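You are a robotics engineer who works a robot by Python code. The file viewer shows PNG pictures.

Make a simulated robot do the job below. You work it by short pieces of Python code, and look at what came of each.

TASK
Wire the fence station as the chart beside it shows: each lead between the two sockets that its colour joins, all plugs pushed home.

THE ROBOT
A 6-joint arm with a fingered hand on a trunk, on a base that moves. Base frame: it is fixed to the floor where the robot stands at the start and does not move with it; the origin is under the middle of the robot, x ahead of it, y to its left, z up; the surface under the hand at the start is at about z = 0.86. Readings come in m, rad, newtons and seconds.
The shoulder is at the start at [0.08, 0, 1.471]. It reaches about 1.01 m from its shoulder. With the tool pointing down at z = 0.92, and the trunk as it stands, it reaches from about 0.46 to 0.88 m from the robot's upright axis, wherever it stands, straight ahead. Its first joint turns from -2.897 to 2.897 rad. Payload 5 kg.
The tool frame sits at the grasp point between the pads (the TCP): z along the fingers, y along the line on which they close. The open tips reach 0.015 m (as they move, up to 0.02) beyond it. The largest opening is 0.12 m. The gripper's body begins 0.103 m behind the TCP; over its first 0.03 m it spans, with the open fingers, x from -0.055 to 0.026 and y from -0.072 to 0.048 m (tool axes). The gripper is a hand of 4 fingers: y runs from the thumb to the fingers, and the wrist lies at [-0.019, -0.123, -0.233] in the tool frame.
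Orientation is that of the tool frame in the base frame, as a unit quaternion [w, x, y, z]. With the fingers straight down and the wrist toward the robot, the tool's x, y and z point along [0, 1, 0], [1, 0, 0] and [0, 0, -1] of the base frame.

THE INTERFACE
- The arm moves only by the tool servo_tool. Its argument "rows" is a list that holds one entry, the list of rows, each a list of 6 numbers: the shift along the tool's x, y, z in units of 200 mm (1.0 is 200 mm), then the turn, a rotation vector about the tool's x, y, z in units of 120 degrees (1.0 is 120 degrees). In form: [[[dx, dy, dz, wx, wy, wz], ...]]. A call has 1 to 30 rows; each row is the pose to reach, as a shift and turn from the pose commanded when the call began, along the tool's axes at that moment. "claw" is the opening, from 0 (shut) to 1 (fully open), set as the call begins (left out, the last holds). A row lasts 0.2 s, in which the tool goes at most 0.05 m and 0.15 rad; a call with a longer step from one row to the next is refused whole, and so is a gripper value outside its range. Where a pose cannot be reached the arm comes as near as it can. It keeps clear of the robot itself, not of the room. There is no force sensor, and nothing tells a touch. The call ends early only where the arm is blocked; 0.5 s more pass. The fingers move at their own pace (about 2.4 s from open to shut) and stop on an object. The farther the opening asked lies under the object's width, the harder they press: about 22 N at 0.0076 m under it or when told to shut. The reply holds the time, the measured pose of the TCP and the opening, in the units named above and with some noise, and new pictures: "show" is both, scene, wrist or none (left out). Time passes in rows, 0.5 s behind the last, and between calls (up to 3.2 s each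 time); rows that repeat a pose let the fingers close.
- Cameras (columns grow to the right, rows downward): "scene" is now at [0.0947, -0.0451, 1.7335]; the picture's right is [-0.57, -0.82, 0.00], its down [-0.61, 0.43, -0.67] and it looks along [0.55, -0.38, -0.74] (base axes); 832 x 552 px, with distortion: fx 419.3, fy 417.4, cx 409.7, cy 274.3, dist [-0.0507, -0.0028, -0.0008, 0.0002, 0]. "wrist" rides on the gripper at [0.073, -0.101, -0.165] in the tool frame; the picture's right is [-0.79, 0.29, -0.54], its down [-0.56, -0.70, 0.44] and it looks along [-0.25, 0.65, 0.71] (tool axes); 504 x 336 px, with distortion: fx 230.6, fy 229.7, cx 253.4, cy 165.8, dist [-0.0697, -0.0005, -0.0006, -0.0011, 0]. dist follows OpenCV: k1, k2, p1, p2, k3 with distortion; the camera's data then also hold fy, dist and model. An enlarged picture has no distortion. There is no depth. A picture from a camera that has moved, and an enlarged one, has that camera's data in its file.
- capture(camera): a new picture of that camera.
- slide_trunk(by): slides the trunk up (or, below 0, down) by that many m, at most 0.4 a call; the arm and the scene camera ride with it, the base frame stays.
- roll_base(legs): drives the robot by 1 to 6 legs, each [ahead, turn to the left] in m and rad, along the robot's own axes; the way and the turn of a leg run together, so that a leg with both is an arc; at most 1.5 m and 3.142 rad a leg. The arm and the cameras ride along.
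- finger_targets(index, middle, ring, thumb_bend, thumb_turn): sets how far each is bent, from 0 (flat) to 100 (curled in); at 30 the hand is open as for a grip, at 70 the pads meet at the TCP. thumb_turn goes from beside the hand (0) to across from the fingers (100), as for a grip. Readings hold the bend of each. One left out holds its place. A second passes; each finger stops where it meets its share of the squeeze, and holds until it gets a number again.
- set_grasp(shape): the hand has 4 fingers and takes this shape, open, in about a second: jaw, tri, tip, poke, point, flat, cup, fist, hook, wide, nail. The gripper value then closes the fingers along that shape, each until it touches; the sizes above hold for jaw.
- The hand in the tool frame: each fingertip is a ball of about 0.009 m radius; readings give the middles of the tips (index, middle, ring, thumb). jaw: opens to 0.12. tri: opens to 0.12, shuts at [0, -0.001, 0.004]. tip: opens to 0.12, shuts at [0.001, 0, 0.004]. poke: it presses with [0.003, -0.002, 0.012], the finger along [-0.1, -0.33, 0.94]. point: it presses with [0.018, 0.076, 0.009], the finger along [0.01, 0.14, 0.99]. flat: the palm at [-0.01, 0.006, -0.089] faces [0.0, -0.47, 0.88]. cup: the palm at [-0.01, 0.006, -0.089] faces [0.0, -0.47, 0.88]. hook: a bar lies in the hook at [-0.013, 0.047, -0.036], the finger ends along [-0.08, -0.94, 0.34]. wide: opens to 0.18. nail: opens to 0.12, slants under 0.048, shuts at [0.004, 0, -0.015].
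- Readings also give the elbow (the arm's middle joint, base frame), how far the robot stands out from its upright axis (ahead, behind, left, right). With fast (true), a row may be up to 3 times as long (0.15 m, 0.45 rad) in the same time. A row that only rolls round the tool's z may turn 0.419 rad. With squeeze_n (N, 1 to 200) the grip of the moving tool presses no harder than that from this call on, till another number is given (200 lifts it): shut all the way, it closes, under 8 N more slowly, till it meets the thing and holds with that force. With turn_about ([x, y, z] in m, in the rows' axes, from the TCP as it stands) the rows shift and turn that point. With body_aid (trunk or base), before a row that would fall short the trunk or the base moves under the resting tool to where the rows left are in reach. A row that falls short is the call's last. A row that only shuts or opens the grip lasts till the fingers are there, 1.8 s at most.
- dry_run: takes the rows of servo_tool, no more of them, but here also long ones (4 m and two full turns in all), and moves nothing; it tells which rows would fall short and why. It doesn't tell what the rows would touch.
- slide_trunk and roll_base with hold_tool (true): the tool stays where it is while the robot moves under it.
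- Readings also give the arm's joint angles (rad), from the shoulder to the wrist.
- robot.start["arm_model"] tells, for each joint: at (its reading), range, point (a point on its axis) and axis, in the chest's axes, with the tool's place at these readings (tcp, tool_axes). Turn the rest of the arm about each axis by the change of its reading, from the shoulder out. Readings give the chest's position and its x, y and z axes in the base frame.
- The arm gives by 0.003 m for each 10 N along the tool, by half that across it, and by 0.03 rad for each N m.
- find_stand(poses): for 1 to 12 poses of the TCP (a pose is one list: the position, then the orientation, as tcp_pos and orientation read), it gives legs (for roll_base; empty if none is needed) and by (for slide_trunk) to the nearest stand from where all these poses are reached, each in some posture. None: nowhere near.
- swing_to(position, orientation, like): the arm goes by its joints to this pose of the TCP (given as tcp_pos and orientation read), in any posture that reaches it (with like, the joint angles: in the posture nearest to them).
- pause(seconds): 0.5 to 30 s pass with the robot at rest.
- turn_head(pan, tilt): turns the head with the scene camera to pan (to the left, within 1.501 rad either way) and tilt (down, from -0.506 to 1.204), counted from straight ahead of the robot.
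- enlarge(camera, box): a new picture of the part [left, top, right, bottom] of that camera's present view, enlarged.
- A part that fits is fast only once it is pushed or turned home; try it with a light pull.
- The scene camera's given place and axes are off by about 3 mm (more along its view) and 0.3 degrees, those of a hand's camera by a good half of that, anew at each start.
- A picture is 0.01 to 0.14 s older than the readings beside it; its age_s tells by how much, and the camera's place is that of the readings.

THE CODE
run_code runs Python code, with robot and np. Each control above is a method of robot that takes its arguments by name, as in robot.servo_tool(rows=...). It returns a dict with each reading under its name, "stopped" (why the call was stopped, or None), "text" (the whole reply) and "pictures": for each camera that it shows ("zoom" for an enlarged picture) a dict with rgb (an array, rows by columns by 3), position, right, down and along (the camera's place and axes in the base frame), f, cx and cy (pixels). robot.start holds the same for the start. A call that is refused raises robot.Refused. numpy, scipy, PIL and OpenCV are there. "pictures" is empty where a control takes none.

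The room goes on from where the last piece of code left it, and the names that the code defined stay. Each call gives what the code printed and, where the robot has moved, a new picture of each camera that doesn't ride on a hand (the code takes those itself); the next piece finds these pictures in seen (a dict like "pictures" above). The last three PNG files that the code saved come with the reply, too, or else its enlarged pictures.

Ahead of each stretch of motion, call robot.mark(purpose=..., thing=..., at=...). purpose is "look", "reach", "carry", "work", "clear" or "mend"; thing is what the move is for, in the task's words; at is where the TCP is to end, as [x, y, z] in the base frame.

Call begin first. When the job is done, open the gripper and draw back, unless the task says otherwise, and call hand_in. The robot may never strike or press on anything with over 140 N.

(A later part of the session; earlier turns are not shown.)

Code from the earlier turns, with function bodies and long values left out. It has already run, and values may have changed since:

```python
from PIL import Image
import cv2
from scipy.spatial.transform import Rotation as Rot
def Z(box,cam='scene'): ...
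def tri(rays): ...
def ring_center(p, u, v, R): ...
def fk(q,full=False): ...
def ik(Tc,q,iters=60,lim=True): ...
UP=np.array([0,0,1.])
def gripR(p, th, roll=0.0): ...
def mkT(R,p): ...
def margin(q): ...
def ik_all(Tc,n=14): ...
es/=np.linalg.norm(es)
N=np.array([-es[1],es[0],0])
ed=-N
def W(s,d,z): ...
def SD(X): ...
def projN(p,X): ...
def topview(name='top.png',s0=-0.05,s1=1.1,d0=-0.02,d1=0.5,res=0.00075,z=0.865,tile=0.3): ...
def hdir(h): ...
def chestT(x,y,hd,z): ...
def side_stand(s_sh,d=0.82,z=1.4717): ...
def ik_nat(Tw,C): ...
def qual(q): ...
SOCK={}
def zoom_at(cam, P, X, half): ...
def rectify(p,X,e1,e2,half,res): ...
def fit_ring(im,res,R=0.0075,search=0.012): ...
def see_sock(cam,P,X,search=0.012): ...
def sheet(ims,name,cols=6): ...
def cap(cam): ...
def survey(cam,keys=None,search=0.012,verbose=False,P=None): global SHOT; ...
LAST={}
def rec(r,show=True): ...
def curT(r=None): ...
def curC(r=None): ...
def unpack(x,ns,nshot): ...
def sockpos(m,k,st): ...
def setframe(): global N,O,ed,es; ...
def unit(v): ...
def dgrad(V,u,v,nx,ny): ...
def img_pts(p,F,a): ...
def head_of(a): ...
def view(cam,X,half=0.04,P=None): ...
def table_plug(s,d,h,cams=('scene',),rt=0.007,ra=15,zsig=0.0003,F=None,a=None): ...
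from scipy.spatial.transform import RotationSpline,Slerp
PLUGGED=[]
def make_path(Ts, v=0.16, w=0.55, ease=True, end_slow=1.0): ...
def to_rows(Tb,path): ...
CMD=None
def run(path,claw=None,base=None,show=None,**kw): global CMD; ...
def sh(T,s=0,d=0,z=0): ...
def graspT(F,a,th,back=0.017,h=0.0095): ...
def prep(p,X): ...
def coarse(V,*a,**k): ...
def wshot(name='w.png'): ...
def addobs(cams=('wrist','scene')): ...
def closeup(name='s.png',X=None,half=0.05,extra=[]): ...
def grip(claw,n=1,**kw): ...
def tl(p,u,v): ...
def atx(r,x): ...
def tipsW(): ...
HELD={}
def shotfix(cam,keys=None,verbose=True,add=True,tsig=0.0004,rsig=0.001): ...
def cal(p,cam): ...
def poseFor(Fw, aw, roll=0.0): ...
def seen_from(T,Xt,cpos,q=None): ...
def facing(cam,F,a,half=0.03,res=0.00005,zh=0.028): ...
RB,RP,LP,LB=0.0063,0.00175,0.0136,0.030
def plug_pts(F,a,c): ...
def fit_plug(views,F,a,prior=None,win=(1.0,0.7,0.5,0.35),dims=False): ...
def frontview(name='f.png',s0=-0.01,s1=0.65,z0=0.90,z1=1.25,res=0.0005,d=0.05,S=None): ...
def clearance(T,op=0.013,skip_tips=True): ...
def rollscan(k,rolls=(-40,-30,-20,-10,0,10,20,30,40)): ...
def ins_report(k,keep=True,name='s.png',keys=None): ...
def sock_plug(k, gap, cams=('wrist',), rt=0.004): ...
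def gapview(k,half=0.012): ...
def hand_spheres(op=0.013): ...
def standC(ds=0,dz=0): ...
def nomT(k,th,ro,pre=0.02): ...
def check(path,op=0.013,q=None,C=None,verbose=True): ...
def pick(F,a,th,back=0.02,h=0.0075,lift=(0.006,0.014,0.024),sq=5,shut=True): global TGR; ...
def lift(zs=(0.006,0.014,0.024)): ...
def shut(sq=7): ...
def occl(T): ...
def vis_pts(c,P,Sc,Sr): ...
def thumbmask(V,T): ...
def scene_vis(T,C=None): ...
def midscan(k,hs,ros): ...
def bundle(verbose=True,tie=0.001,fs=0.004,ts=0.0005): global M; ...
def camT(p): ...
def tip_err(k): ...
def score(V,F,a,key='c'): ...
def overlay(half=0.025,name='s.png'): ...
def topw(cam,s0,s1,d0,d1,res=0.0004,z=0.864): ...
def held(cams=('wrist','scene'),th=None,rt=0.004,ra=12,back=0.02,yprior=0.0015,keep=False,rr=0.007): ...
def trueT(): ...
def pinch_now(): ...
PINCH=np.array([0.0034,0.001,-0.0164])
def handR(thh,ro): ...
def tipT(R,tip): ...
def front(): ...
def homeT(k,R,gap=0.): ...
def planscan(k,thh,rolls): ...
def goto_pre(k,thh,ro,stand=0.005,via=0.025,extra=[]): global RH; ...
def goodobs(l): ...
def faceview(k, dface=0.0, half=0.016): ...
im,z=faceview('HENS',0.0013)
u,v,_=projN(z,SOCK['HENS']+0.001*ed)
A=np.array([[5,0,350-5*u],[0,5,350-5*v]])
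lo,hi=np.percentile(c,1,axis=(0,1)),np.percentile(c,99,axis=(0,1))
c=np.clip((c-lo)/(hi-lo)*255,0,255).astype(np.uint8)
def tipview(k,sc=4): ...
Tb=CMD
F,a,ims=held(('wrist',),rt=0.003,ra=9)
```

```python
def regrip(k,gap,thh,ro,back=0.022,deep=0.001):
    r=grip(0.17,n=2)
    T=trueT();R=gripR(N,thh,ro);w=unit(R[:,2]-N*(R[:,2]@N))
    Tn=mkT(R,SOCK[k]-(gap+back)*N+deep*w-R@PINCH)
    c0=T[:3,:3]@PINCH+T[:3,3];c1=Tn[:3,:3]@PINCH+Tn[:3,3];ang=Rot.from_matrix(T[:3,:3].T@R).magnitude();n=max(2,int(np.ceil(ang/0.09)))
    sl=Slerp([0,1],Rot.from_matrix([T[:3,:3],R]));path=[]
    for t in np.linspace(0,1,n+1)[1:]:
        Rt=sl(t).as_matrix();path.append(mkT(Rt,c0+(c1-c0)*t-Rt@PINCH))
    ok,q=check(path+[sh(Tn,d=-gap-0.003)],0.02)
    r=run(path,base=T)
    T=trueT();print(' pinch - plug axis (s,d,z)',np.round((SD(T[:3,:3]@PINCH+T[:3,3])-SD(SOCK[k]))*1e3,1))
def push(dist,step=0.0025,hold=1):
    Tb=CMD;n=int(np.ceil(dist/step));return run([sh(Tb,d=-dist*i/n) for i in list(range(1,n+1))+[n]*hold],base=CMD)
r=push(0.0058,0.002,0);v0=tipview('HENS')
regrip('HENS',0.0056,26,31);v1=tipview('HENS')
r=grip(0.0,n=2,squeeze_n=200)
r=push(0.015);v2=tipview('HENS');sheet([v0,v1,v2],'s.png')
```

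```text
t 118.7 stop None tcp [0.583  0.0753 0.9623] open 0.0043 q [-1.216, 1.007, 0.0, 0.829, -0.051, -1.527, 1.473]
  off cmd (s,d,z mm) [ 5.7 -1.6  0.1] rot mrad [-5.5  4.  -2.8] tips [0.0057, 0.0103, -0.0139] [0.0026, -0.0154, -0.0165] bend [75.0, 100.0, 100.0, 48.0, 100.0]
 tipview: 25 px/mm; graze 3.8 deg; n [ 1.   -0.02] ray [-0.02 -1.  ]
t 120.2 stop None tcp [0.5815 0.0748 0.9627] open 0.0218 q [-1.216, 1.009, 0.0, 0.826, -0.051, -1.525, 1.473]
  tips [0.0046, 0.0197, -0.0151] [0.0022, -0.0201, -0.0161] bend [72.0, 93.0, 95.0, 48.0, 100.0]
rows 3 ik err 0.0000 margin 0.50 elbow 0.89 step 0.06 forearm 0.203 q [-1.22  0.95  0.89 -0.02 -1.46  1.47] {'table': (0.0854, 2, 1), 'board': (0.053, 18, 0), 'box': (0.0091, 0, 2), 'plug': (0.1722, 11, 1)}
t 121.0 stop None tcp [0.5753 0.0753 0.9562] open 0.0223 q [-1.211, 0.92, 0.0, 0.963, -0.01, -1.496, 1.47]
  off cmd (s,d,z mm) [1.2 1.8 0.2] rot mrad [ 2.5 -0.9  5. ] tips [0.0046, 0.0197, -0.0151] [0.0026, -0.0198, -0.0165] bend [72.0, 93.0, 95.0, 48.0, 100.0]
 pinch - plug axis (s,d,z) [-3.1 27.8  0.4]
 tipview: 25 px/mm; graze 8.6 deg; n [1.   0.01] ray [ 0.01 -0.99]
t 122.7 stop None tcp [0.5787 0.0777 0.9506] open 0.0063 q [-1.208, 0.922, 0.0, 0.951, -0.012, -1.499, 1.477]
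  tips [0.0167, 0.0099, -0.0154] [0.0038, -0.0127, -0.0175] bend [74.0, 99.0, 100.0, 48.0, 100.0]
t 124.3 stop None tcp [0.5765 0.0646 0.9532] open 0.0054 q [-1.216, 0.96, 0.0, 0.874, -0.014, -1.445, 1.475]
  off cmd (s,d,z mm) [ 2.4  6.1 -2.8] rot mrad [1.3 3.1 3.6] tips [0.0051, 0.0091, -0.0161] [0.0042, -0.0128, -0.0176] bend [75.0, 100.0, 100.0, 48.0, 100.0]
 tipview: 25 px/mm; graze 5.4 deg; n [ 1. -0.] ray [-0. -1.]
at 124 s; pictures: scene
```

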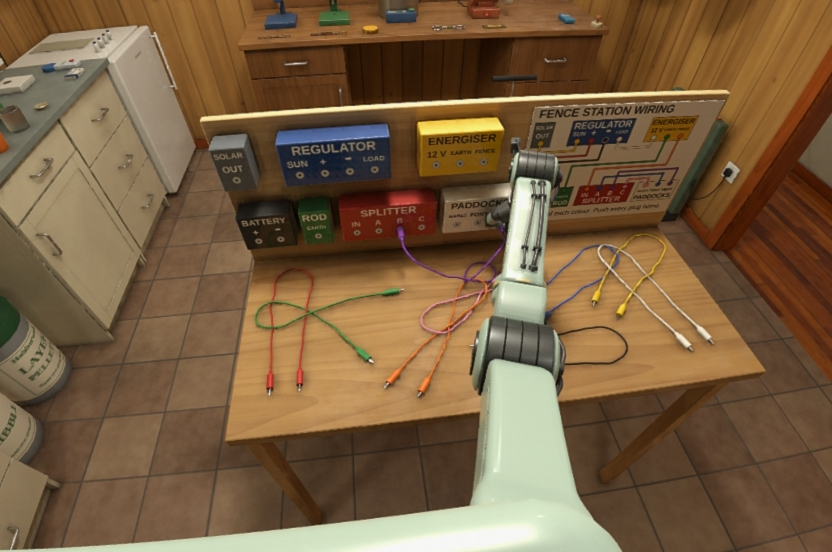

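View /workdir/runs/start0/s.png

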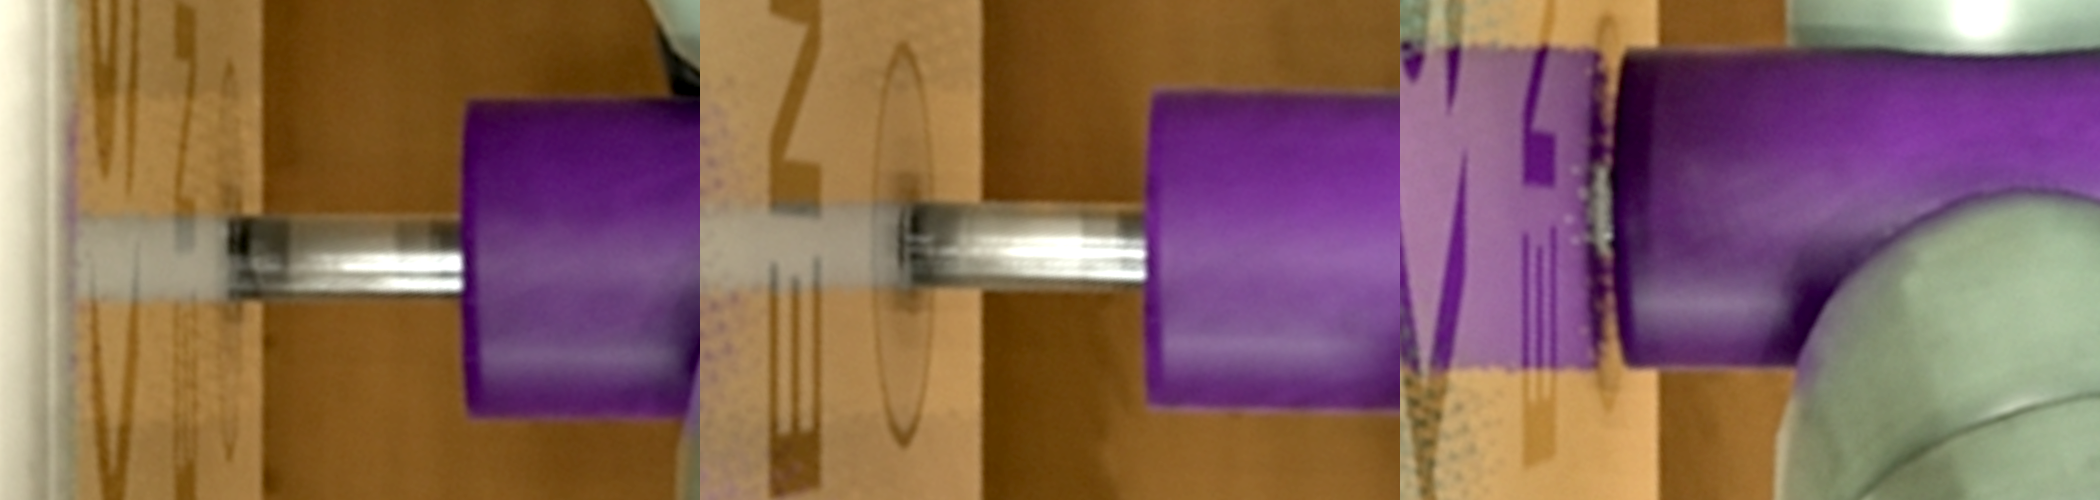

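```python
NS=[0]
def show(ims,cols=3):
    NS[0]+=1;sheet(ims,'v%03d.png'%NS[0],cols)
def tipcrop(k): return tipview(k)[:,100:560]
def offd(): return SD(curT()[:3,3])[1]-SD(CMD[:3,3])[1]
def pull(extra=0.005):
    Tb=CMD;o=OFFD;return run([sh(Tb,d=x) for x in np.linspace(0,o+extra,5)[1:]],base=CMD)
r=push(0.003,0.0015);v0=tipcrop('HENS');OFFD=offd()-0.001
r=pull();v1=tipcrop('HENS');show([v0,v1])
```

```text
t 125.0 stop None tcp [0.5771 0.0622 0.953 ] open 0.0053 q [-1.218, 0.969, 0.0, 0.853, -0.016, -1.436, 1.478]
  off cmd (s,d,z mm) [ 3.   6.7 -3. ] rot mrad [0.8 3.6 5.4] tips [0.0051, 0.0091, -0.0161] [0.0042, -0.0128, -0.0176] bend [75.0, 100.0, 100.0, 48.0, 100.0]
 tipview: 25 px/mm; graze 5.0 deg; n [1. 0.] ray [ 0. -1.]
t 126.1 stop None tcp [0.5759 0.0655 0.9546] open 0.0051 q [-1.216, 0.946, 0.0, 0.906, -0.014, -1.459, 1.471]
  off cmd (s,d,z mm) [ 1.9 -0.7 -1.4] rot mrad [-0.  2. -1.] tips [0.0051, 0.0091, -0.0161] [0.004, -0.012, -0.0176] bend [75.0, 100.0, 100.0, 49.0, 100.0]
 tipview: 25 px/mm; graze 5.8 deg; n [1.   0.01] ray [ 0.01 -0.99]
at 126 s; pictures: scene, v001.png
```

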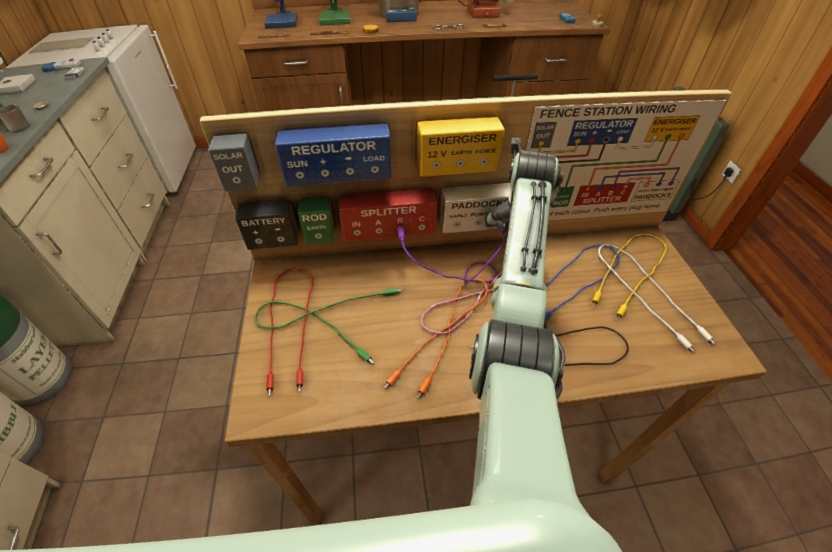

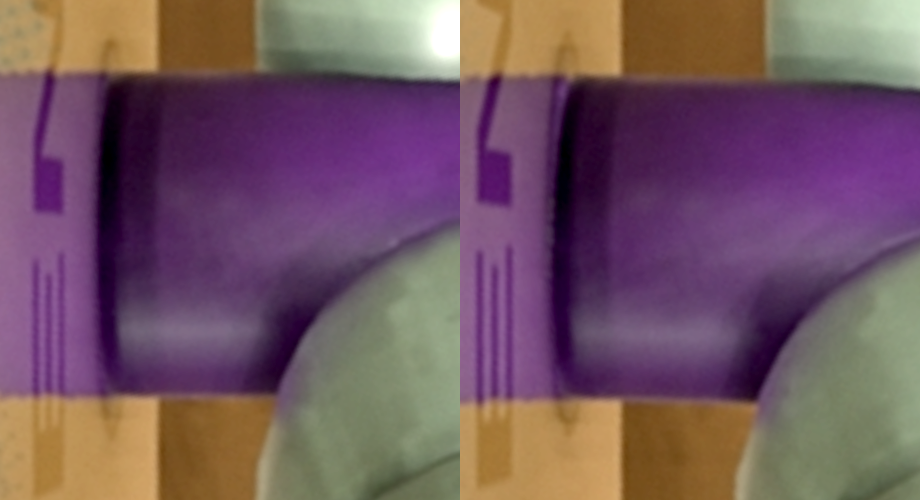

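```python
shotfix('scene',keys=['OUT','SUN','R+','R-','B+','B-','ROD','IN','A','12V'],add=False)
b_=topw('scene',0.0,0.7,0,0.45,0.0006)
FG,aG,ims=table_plug(.327,.14,-80,rt=0.012,ra=24)
for th in(150,154):
    TG=graspT(FG,aG,th,back=0.023,h=0.0095);print(th,clearance(TG,0.024),clearance(sh(TG,z=0.03),0.024),qual(ik_nat(TG,curC())))
show([b_]+ims)
```

```text
fix scene ['OUT', 'SUN', 'R+', 'R-', 'B+', 'B-', 'ROD', 'IN', 'A', '12V'] [-0.17 -0.13  0.07  0.11 -0.11 -0.02] rms 0.04
plug mid [0.3276 0.143  0.8664] head -83.8 pitch 0.2 score 21.1 ['28:0.01 16:-0.08 6:0.11 4:-0.04 4:-0.00 1:0.08']
150 {'table': (0.0037, 2), 'board': (0.0763, 3), 'box': (0.0455, 9), 'plug': (0.0274, 9)} {'table': (0.0337, 2), 'board': (0.0763, 3), 'box': (0.0367, 3), 'plug': (0.0252, 9)} 0.7801819711748663
154 {'table': (0.0039, 2), 'board': (0.0761, 3), 'box': (0.0449, 9), 'plug': (0.0232, 9)} {'table': (0.0339, 2), 'board': (0.0761, 3), 'box': (0.036, 3), 'plug': (0.0204, 9)} 0.7687366448337147
at 126 s; pictures: none, as the robot has not moved
```

View /workdir/runs/start0/v002.png

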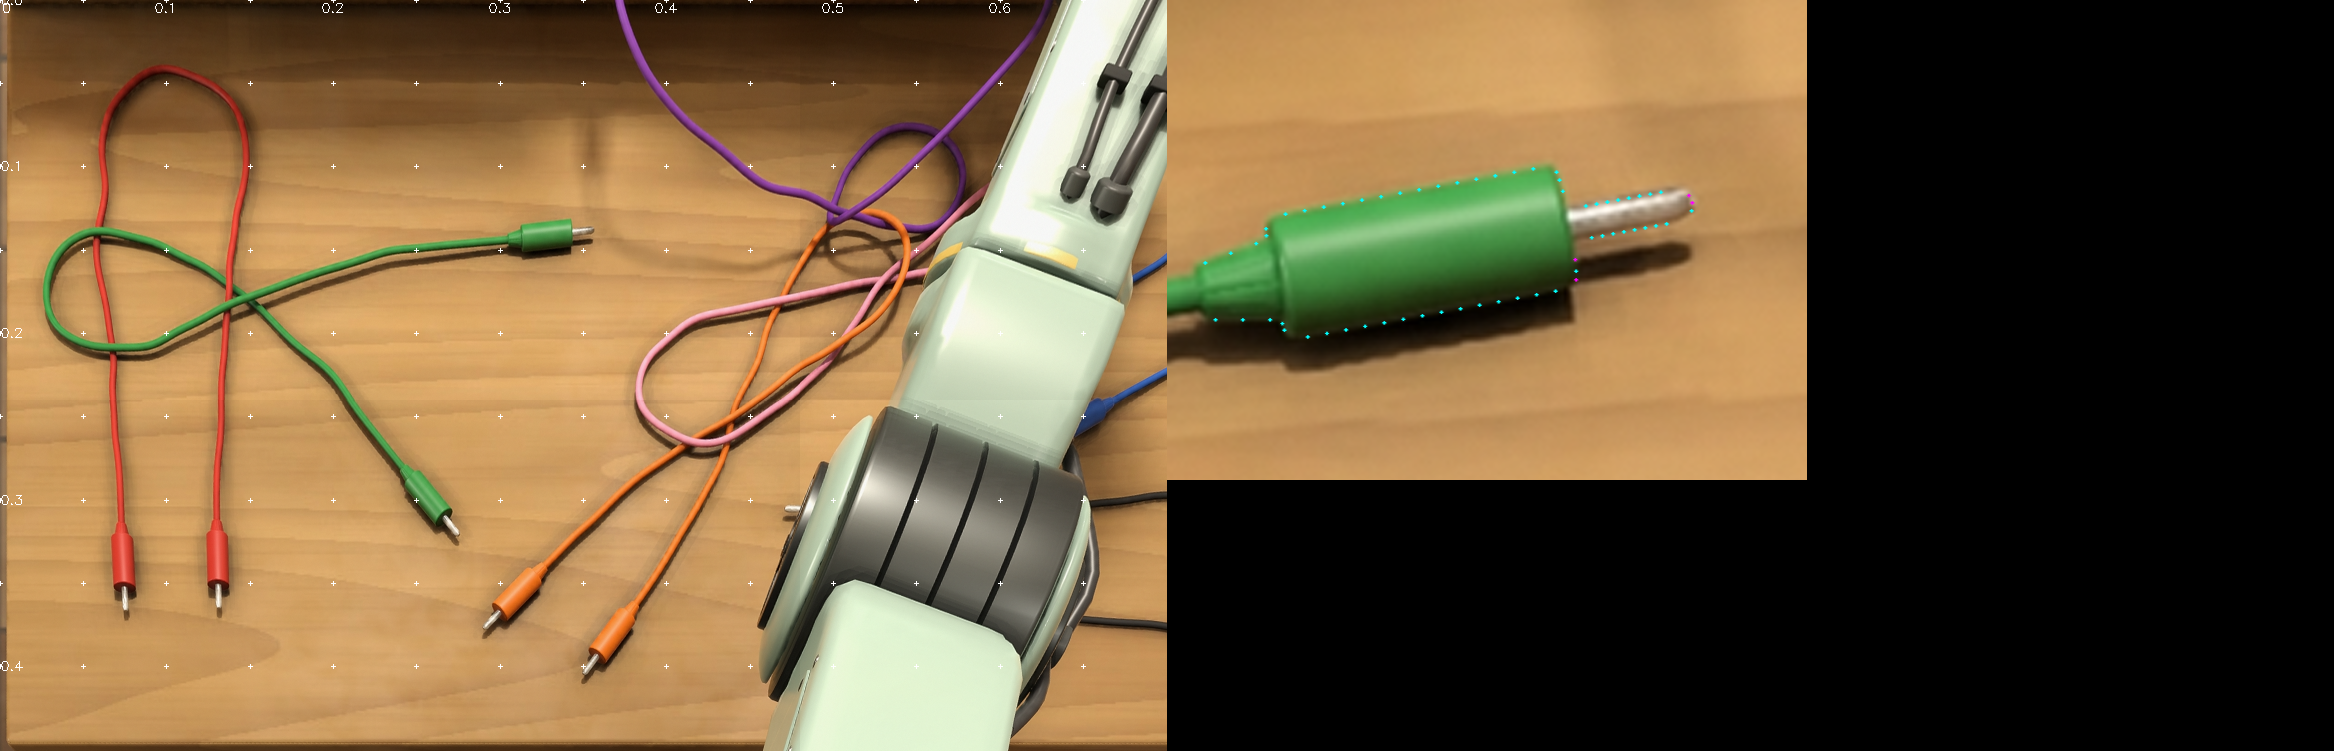

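```python
def release(k,thing,op=0.19):
    robot.mark(purpose='clear',thing=thing,at=(curT()[:3,3]-0.03*curT()[:3,2]+0.015*ed).tolist())
    r=run([sh(CMD,d=-0.002)]*2,base=CMD,claw=op)
    if LAST['opening']<0.02: grip(op)
    PLUGGED.append(k) if k not in PLUGGED else None
    T0_=curT();w=unit(T0_[:3,2]-N*(T0_[:3,2]@N));T1_=T0_.copy();T1_[:3,3]+=-0.022*w+0.016*ed
    return T0_,T1_
def approach(way,thing,claw=0.2,v=0.18,w=0.62,go=True):
    path=make_path(way,v=v,w=w);ok,q=check(path,0.024)
    if ok and go:
        robot.mark(purpose='reach',thing=thing,at=way[-1][:3,3].tolist());r=run(path,claw=claw)
    return ok
T0_,T1_=release('HENS','purple plug in the HENS socket')
TG=graspT(FG,aG,152,back=0.023,h=0.0095)
Tv=mkT(gripR(hdir(55),10,10),W(.48,.21,.985))
if approach([T0_,T1_,Tv,sh(TG,z=0.055,d=0.035,s=-0.005),sh(TG,z=0.022,d=0.002)],'plug of the green lead'):
    shotfix('wrist',tsig=0.001);FG,aG,ims=table_plug(0,0,0,('wrist',),rt=0.004,ra=6,F=FG,a=aG);closeup('c1.png',X=FG-0.02*aG,half=0.05)
```

```text
t 127.0 stop None tcp [0.5751 0.0641 0.9557] open 0.0158 q [-1.216, 0.953, 0.0, 0.892, -0.014, -1.456, 1.471]
  off cmd (s,d,z mm) [ 1.1 -0.1 -0.3] rot mrad [ 2.3  2.2 -0.1] tips [0.0051, 0.0151, -0.0165] [0.0049, -0.0182, -0.017] bend [74.0, 100.0, 100.0, 48.0, 100.0]
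t 127.7 stop None tcp [0.5756 0.0643 0.956 ] open 0.0236 q [-1.216, 0.953, 0.0, 0.894, -0.014, -1.456, 1.471]
  tips [0.0043, 0.0211, -0.014] [0.0025, -0.0218, -0.0163] bend [72.0, 93.0, 95.0, 48.0, 100.0]
rows 23 ik err 0.0001 margin 0.20 elbow 0.90 step 0.18 forearm 0.111 q [-1.72  0.51  1.44 -0.43 -1.28 -0.15] {'table': (0.0258, 2, 22), 'board': (0.0568, 18, 0), 'box': (0.0122, 0, 0), 'plug': (0.0054, 6, 0)}
t 132.8 stop None tcp [0.3297 0.1471 0.8775] open 0.0237 q [-1.719, 0.503, 0.0, 1.454, -0.422, -1.286, -0.157]
  off cmd (s,d,z mm) [-0.7  1.3 -1.1] rot mrad [-0.2  3.5 -2.3] tips [0.0043, 0.0223, -0.0151] [0.0025, -0.0218, -0.0163] bend [72.0, 93.0, 95.0, 48.0, 100.0]
 fix wrist ['IN'] [-0.17 -0.05  0.05 -0.11  0.78  0.34] rms 0.01
plug mid [0.3275 0.1434 0.8665] head -83.6 pitch -0.1 score 14.2 ['25:0.01 2:-0.16 6:0.09 1:0.00 4:-0.03 0:0.00']
at 133 s; pictures: scene, c1.png
```

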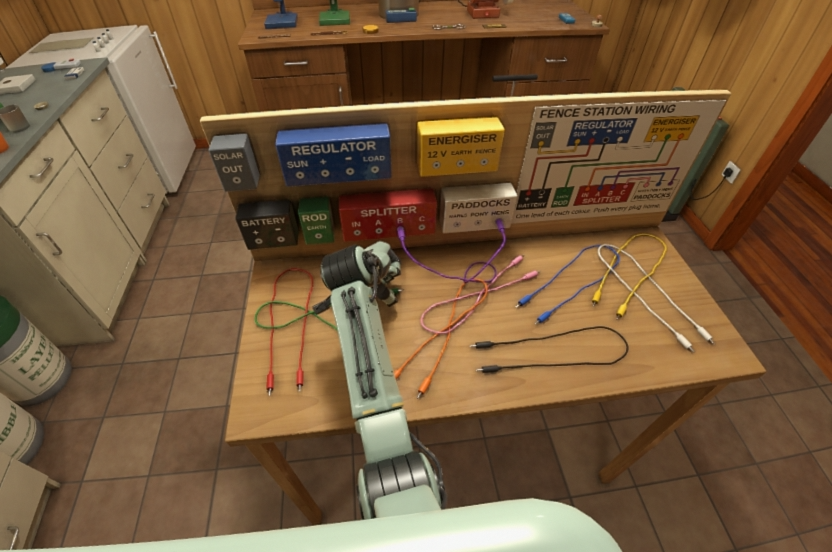

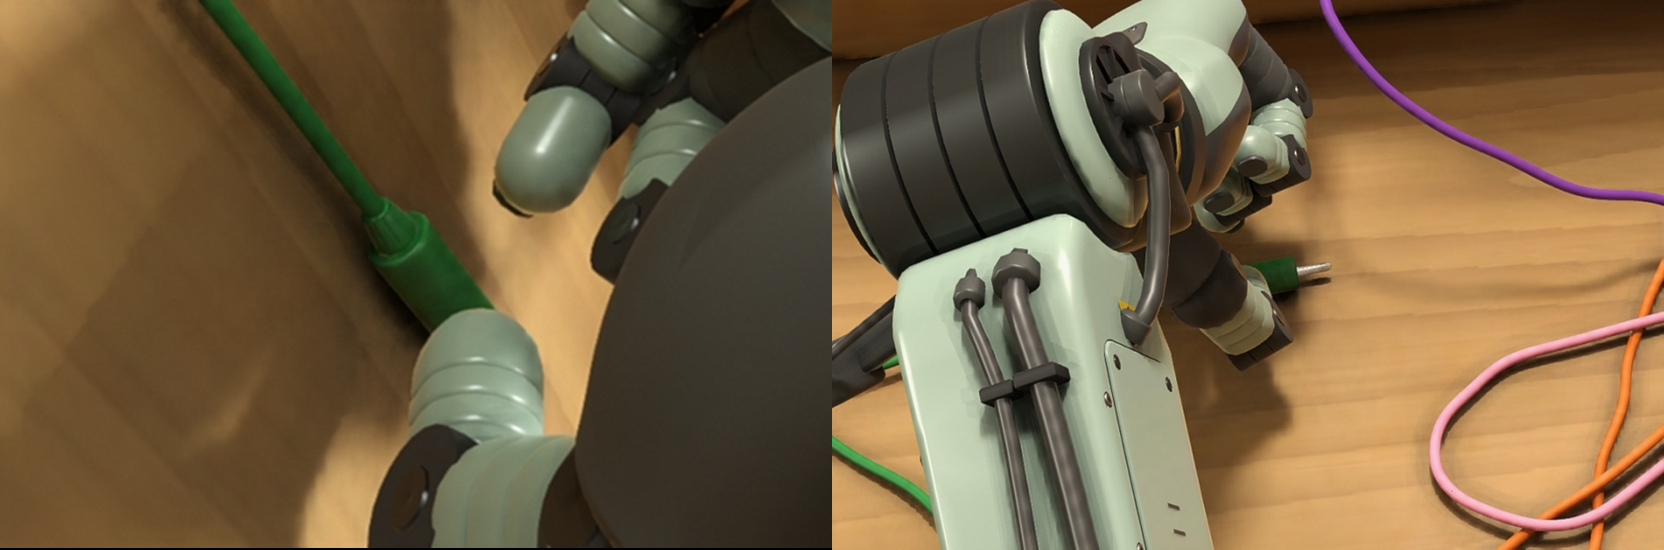

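```python
def pick(F,a,th,back=0.021,h=0.0078):
    global TGR
    TGR=graspT(F,a,th,back=back,h=h);T=trueT()
    path=make_path([T,TGR],v=0.06,end_slow=1.2);ok,q=check(path,0.024)
    if not ok: print('NOT REACHABLE');return False
    r=run(path,base=T);print(' tips',tipsW());return True
def shut(sq=7):
    for i in range(4):
        r=grip(0.0,n=3 if i==0 else 2,squeeze_n=sq+2*max(i-1,0))
        if pinch_now()[2]<0.0295: break
def lift(zs=(0.006,0.014,0.024),sq=10):
    Tb=CMD;return run([sh(Tb,z=z) for z in zs],base=CMD,claw=0,squeeze_n=sq)
if pick(FG,aG,152,back=0.023):
    shut(7);robot.mark(purpose='carry',thing='plug of the green lead',at=nomT('ROD',152,0,.04)[:3,3].tolist())
    lift();shotfix('scene',add=False);shotfix('wrist',tsig=0.001)
    F,a,ims=held(th=152,back=0.023);show(ims)
    SCAM=cap('scene')['position'];midscan('ROD',(-75,-60,-45,-30),(-20,0,20));rollscan('ROD',(-40,-20,0,20))
```

```text
rows 4 ik err 0.0000 margin 0.73 elbow 1.39 step 0.03 forearm 0.100 q [-1.72  0.5   1.39 -0.43 -1.22 -0.13] {'table': (0.0021, 2, 3), 'board': (0.0767, 3, 3), 'box': (0.0456, 9, 3), 'plug': (0.0248, 9, 1)}
t 134.1 stop None tcp [0.3309 0.1421 0.8599] open 0.0247 q [-1.714, 0.503, 0.0, 1.391, -0.429, -1.225, -0.131]
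  off cmd (s,d,z mm) [ 0.6 -2.1  5. ] rot mrad [-3.1  2.3  1.1] tips [0.0034, 0.0209, -0.0149] [0.0025, -0.0218, -0.0163] bend [72.0, 93.0, 95.0, 48.0, 100.0]
 tips [array([0.3187, 0.1224, 0.0116]), array([0.3236, 0.1649, 0.0131])]
t 135.2 stop None tcp [0.3311 0.1405 0.8606] open 0.0087 q [-1.714, 0.504, 0.0, 1.393, -0.428, -1.223, -0.131]
  tips [0.0054, 0.0124, -0.0145] [0.0029, -0.0151, -0.0162] bend [74.0, 93.0, 95.0, 48.0, 100.0]
t 136.3 stop None tcp [0.3312 0.1431 0.8794] open 0.007 q [-1.714, 0.515, 0.0, 1.438, -0.419, -1.279, -0.159]
  off cmd (s,d,z mm) [ 1.  -1.   0.5] rot mrad [-0.7  2.5 -1.1] tips [0.0052, 0.0125, -0.0152] [0.0029, -0.0151, -0.0162] bend [74.0, 99.0, 100.0, 48.0, 100.0]
 fix scene ['OUT', 'SUN', 'R+', 'R-', 'LOAD', 'B+', 'B-', 'ROD', 'IN', 'A', 'C', '12V', 'EARTH', 'FENCE', 'MARES', 'PONY'] [-0.05 -0.09 -0.07  0.16  0.06 -0.08] rms 0.04
 fix wrist ['IN'] [-0.15 -0.14  0.01 -0.55  0.63  0.48] rms 0.01
 wrist only: tip [-27.3   2.7   5.8] a [-0.896  0.001  0.444] ['15:-0.03 4:0.09 6:-0.04 3:0.02 4:0.02 0:0.00']
 scene search: range -1.8 mm tilt +9.0 score 32.8
 held tip [-24.    6.6   8.5] a [-0.828  0.119  0.548] theta 146.5 front 23.4 off axis [2.7 0.5 3.9] a.y 0.070 tips 27.7 ['13:-0.08 8:-0.02 5:0.02 0:0.00 4:-0.07 2:0.00', '8:0.19 11:-0.12 0:0.00 6:-0.06 0:0.00 1:0.27']
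-75 ro-20: 0.020 n4 ang54 ik0.39 | ro0: 0.021 n4 ang51 ik0.54 | ro20: 0.013 n7 ang53 ik0.81 |
-60 ro-20: 0.015 n3 ang43 ik0.45 | ro0: 0.017 n4 ang40 ik0.64 | ro20: 0.008 n3 ang43 ik0.93 |
-45 ro-20: 0.007 n4 ang33 ik0.50 | ro0: -0.003 n0 ang30 ik0.71 | ro20: -0.014 n0 ang35 ik0.90 |
-30 ro-20: -0.001 n1 ang22 ik0.54 | ro0: -0.042 n0 ang22 ik0.73 | ro20: -0.033 n0 ang29 ik0.95 |
-40 cam [0.187 0.235 1.106] {'box': (-0.0072, 7), 'plug': (0.1401, 11)} ik 0.60
-20 cam [0.233 0.235 1.095] {'box': (-0.0008, 7), 'plug': (0.1247, 11)} ik 0.62
0 cam [0.273 0.235 1.068] {'box': (-0.0072, 7), 'plug': (0.1142, 11)} ik 0.70
20 cam [0.3   0.235 1.03 ] {'box': (-0.0072, 7), 'plug': (0.1007, 12)} ik 0.77
at 136 s; pictures: scene, v003.png
```

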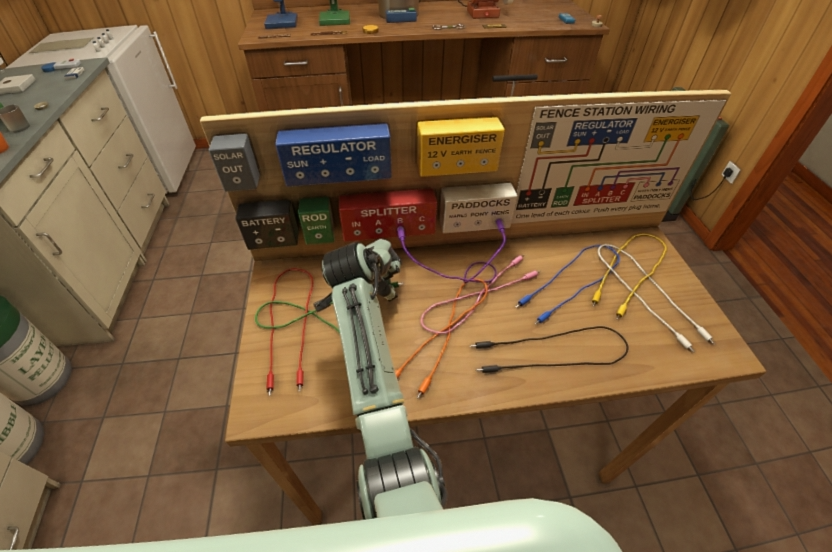

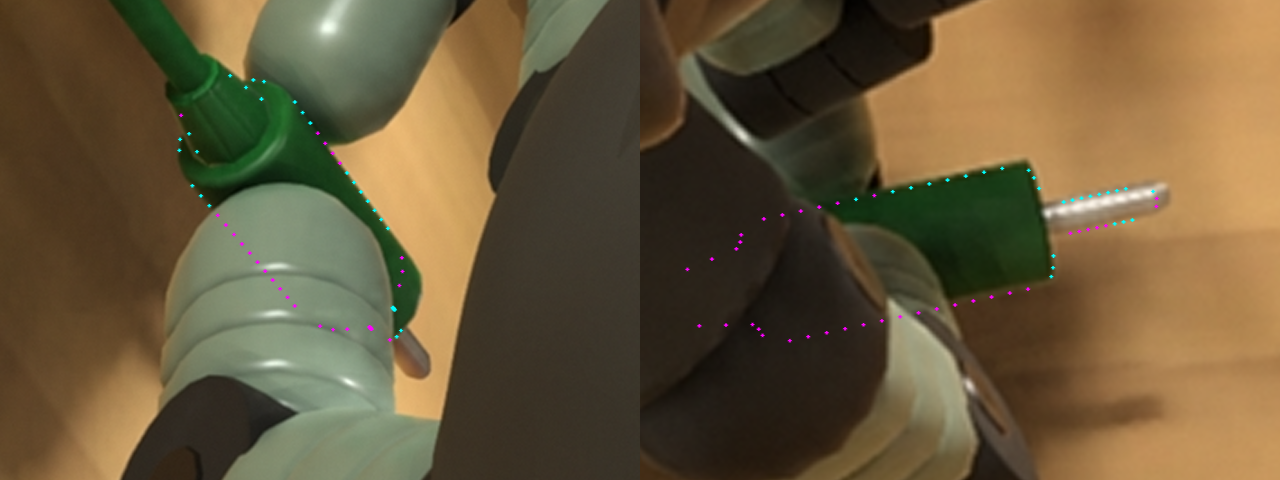

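```python
import time
F,a,ims=held(('wrist',),th=154,back=0.023)
T=trueT();print(SD(T[:3,3]),'head',head_of(a),'pitch',np.degrees(np.arcsin(a[2])))
closeup('s.png',T[:3,:3]@PINCH+T[:3,3],0.04,ims)
P=cap('scene');Image.fromarray(P['rgb']).resize((1664,1104),Image.LANCZOS).save('sc.png')
```

```text
held tip [-27.1   2.4   5.5] a [-0.894 -0.     0.447] theta 153.4 front 23.7 off axis [2.2 0.7 4.5] a.y -0.058 tips 27.7 ['15:-0.02 1:0.17 5:-0.01 3:0.02 4:0.02 0:0.00']
[0.3311 0.1451 0.8798] head -83.56040992799882 pitch 1.4303878558334118
at 136 s; pictures: s.png, sc.png
```

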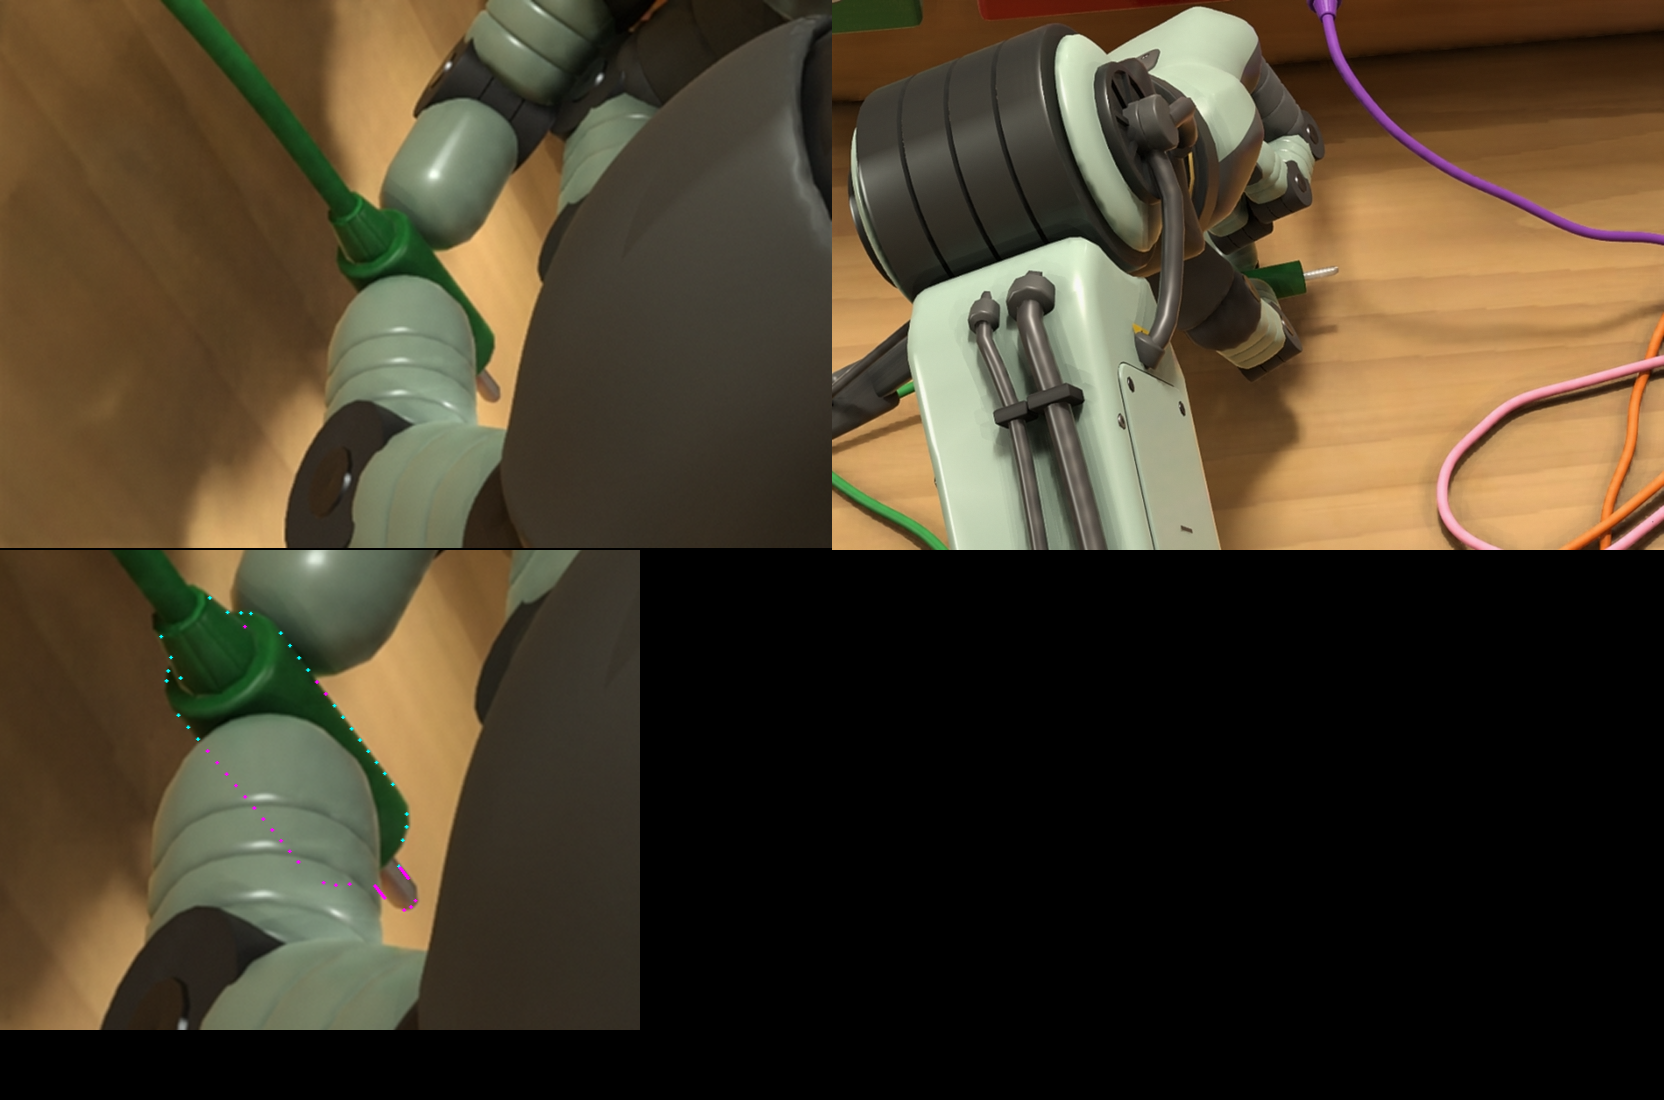

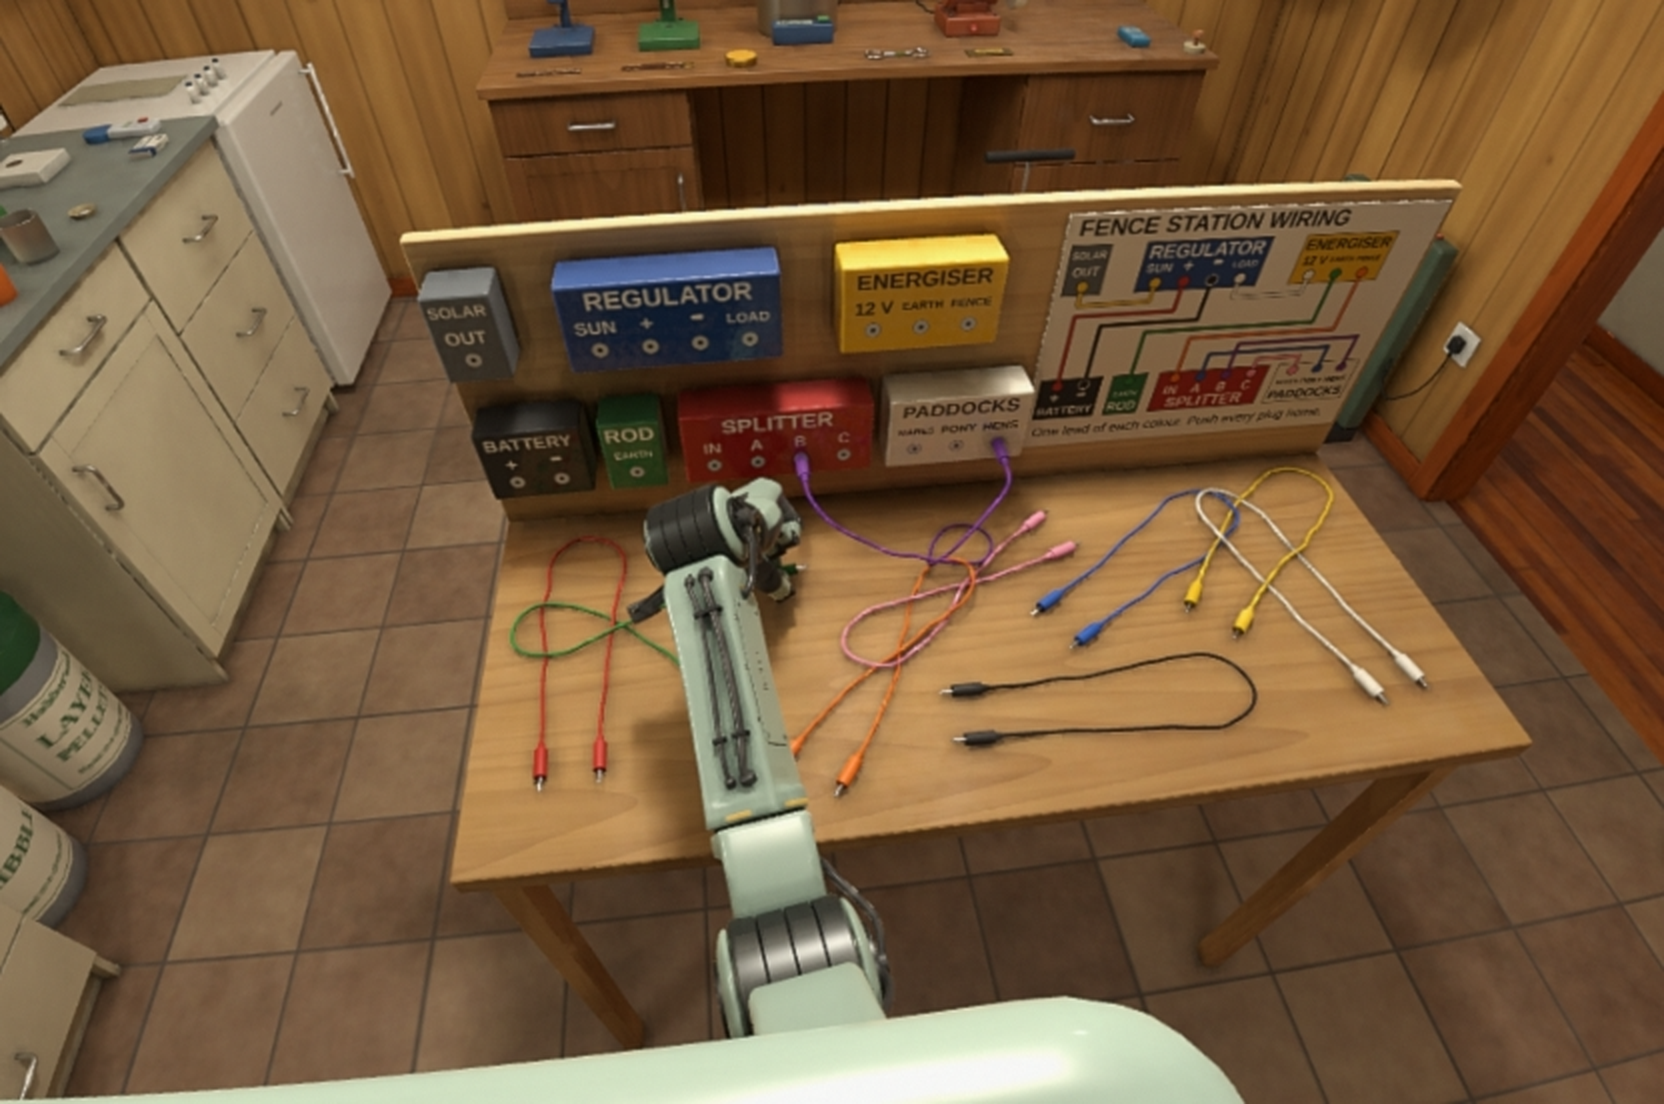

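```python
def draw_plug(cam,F,a,half=0.022,sc=None):
    V=view(cam,F-0.003*a,half)
    u,v,nx,ny,L=img_pts(V['p'],F,a);cu,cv_,_=projN(V['p'],F-0.003*a);sc=800/(2*half*1e3*1.33*V['mm']);A=np.array([[sc,0,400-sc*cu],[0,sc,300-sc*cv_]])
    im=cv2.warpAffine(V['p']['rgb'],A,(800,600),flags=cv2.INTER_CUBIC)
    for x,y in zip(u,v): cv2.circle(im,(int((A[0,0]*x+A[0,2])*16),int((A[1,1]*y+A[1,2])*16)),20,(0,255,255),-1,cv2.LINE_AA,4)
    return im,V,A
l=shotfix('scene',add=False)
im1,V1,A1=draw_plug('wrist',F,a);im2,V2,A2=draw_plug('scene',F,a);show([im1,im2],2)
```

```text
 fix scene ['OUT', 'SUN', 'R+', 'R-', 'LOAD', 'B+', 'B-', 'ROD', 'IN', 'A', 'C', '12V', 'EARTH', 'FENCE', 'MARES', 'PONY'] [-0.06 -0.09 -0.07  0.16  0.06 -0.08] rms 0.04
at 136 s; pictures: v004.png
```

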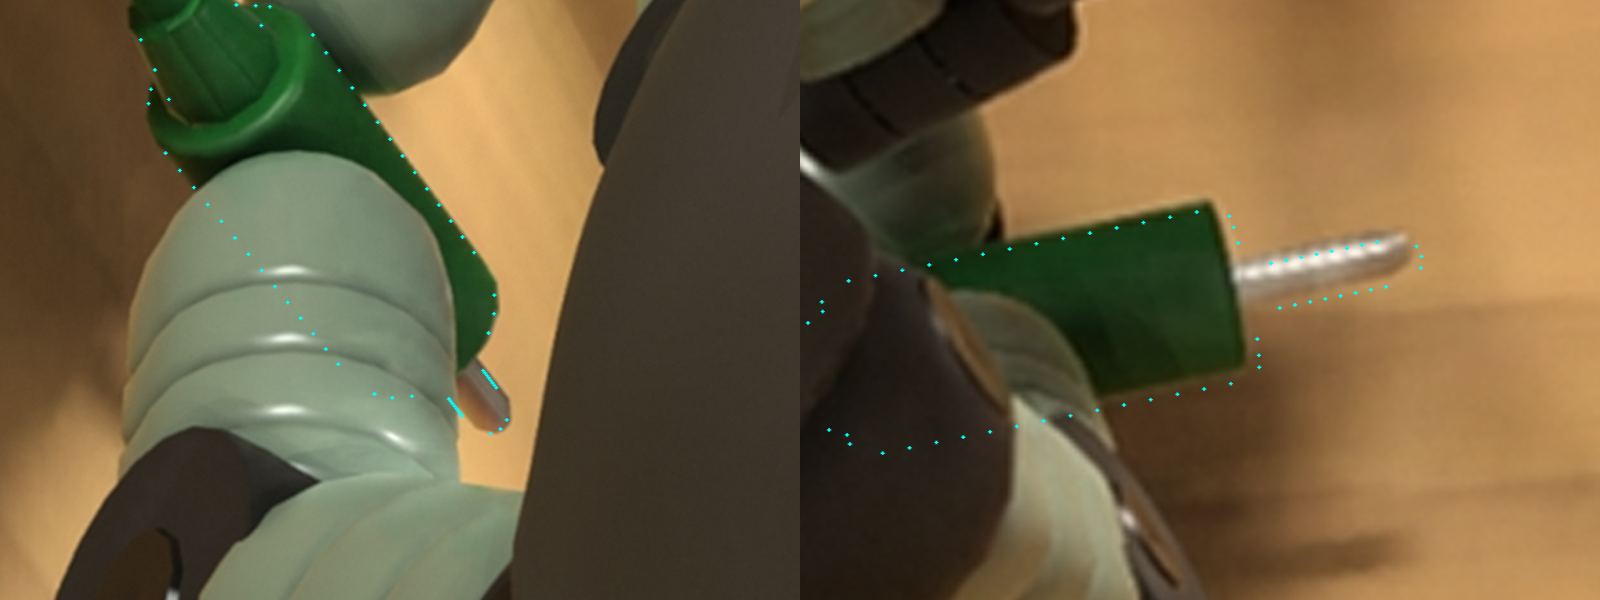

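```python
def joint(F,a,cams=('wrist','scene'),win=(1.2,0.9,0.6,0.45,0.35),usemask=(True,False),store=True):
    T=trueT();R=T[:3,:3]
    Vs=[v for v in(view(k,F-0.008*a,0.03) for k in cams) if v is not None]
    HELD.update(F=R.T@(F-T[:3,3]),a=R.T@a)
    for V,um in zip(Vs,usemask):
        if um: V['mask']=thumbmask(V,T)
    F,a,ims,info=fit_plug(Vs,F,a,None,win=win)
    HELD.update(F=R.T@(F-T[:3,3]),a=R.T@a);at=HELD['a'];c,y,w=pinch_now();off=HELD['F']-c
    print(' held tip',np.round((HELD['F']+LP*at)*1e3,1),'a',np.round(at,3),'theta %.1f'%np.degrees(np.arctan2(at[2],at[0])),'front %.1f'%(off@at*1e3),'off axis',np.round((off-at*(off@at))*1e3,1),info)
    return F,a,ims
F1,a1,ims=joint(F,a,usemask=(False,False))
im1,V1,A1=draw_plug('wrist',F1,a1);im2,V2,A2=draw_plug('scene',F1,a1);show([im1,im2],2)
SCAM=cap('scene')['position']
for thh in (153,148,143):
    planscan('ROD',thh,(-20,-10,0,10,20))
print('regrip poses')
for thh in (140,135,130,125,26):
  for ro in (-10,0,10):
    T=nomT('ROD',thh,ro,0.022);print(thh,ro,clearance(T,0.013),'ik %.2f'%qual(ik_nat(T,curC())))
```

```text
held tip [-26.5   1.9   4.1] a [-0.897  0.004  0.441] theta 153.8 front 22.6 off axis [1.9 0.1 3.9] ['17:-0.14 13:-0.10 6:-0.00 3:-0.07 3:-0.20 3:0.11', '9:0.10 8:0.11 0:0.00 6:-0.03 0:0.00 0:0.00']
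153 -20 cam [0.244 0.217 1.116] {'board': (0.042, 7), 'box': (-0.0011, 8), 'plug': (0.1242, 11)} ik 0.53 0.49
153 -10 cam [0.269 0.217 1.102] {'board': (0.042, 7), 'box': (-0.0023, 7), 'plug': (0.1181, 11)} ik 0.56 0.52
153 0 cam [0.29  0.217 1.084] {'board': (0.042, 7), 'box': (-0.004, 7), 'plug': (0.1136, 11)} ik 0.60 0.57
153 10 cam [0.308 0.217 1.063] {'board': (0.042, 7), 'box': (-0.004, 7), 'plug': (0.1051, 12)} ik 0.64 0.61
153 20 cam [0.322 0.217 1.039] {'board': (0.042, 7), 'box': (-0.004, 7), 'plug': (0.0933, 16)} ik 0.57 0.66
148 -20 cam [0.249 0.226 1.104] {'board': (0.0463, 7), 'box': (0.0025, 7), 'plug': (0.124, 11)} ik 0.56 0.53
148 -10 cam [0.271 0.226 1.09 ] {'board': (0.0463, 7), 'box': (0.0015, 7), 'plug': (0.118, 11)} ik 0.59 0.57
148 0 cam [0.29  0.226 1.072] {'board': (0.0463, 7), 'box': (0.0003, 7), 'plug': (0.1136, 11)} ik 0.63 0.61
148 10 cam [0.306 0.226 1.051] {'board': (0.0463, 7), 'box': (0.0003, 7), 'plug': (0.1054, 12)} ik 0.68 0.67
148 20 cam [0.318 0.226 1.027] {'board': (0.0463, 7), 'box': (0.0003, 7), 'plug': (0.0952, 16)} ik 0.68 0.71
143 -20 cam [0.253 0.235 1.092] {'board': (0.0507, 7), 'box': (0.0062, 7), 'plug': (0.1237, 11)} ik 0.59 0.58
143 -10 cam [0.273 0.235 1.077] {'board': (0.0507, 7), 'box': (0.0057, 7), 'plug': (0.1178, 11)} ik 0.63 0.62
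143 0 cam [0.29  0.235 1.059] {'board': (0.0507, 7), 'box': (0.0047, 7), 'plug': (0.1136, 11)} ik 0.68 0.67
143 10 cam [0.304 0.235 1.038] {'board': (0.0507, 7), 'box': (0.0047, 7), 'plug': (0.1059, 12)} ik 0.74 0.73
143 20 cam [0.314 0.235 1.015] {'board': (0.0507, 7), 'box': (0.0047, 7), 'plug': (0.0975, 16)} ik 0.77 0.78
regrip poses
140 -10 {'table': (0.0983, 2), 'board': (0.046, 7), 'box': (0.0014, 7), 'plug': (0.1211, 11)} ik 0.69
140 0 {'table': (0.1039, 2), 'board': (0.046, 7), 'box': (-0.0, 7), 'plug': (0.1151, 12)} ik 0.74
140 10 {'table': (0.0984, 11), 'board': (0.046, 7), 'box': (-0.0, 7), 'plug': (0.1074, 12)} ik 0.79
135 -10 {'table': (0.0979, 2), 'board': (0.0501, 7), 'box': (0.0052, 7), 'plug': (0.121, 11)} ik 0.74
135 0 {'table': (0.1035, 2), 'board': (0.0501, 7), 'box': (0.0041, 7), 'plug': (0.1148, 12)} ik 0.80
135 10 {'table': (0.0978, 11), 'board': (0.0501, 7), 'box': (0.0041, 7), 'plug': (0.1078, 12)} ik 0.85
130 -10 {'table': (0.0976, 2), 'board': (0.0542, 7), 'box': (0.0091, 7), 'plug': (0.1208, 11)} ik 0.81
130 0 {'table': (0.1032, 2), 'board': (0.0542, 7), 'box': (0.0082, 7), 'plug': (0.1146, 12)} ik 0.86
130 10 {'table': (0.0972, 11), 'board': (0.0542, 7), 'box': (0.0082, 7), 'plug': (0.1082, 12)} ik 0.92
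125 -10 {'table': (0.0972, 2), 'board': (0.0582, 0), 'box': (0.0122, 0), 'plug': (0.1206, 11)} ik 0.87
125 0 {'table': (0.1028, 2), 'board': (0.0582, 0), 'box': (0.0122, 0), 'plug': (0.1144, 12)} ik 0.93
125 10 {'table': (0.0965, 11), 'board': (0.0582, 0), 'box': (0.0122, 0), 'plug': (0.1088, 12)} ik 0.98
26 -10 {'table': (0.0994, 11), 'board': (0.0568, 18), 'box': (0.0108, 18), 'plug': (0.1227, 3)} ik 0.15
26 0 {'table': (0.1052, 2), 'board': (0.0568, 18), 'box': (0.0108, 18), 'plug': (0.1151, 3)} ik 0.42
26 10 {'table': (0.0996, 2), 'board': (0.0568, 18), 'box': (0.0121, 0), 'plug': (0.1093, 3)} ik 0.40
at 136 s; pictures: v005.png
```

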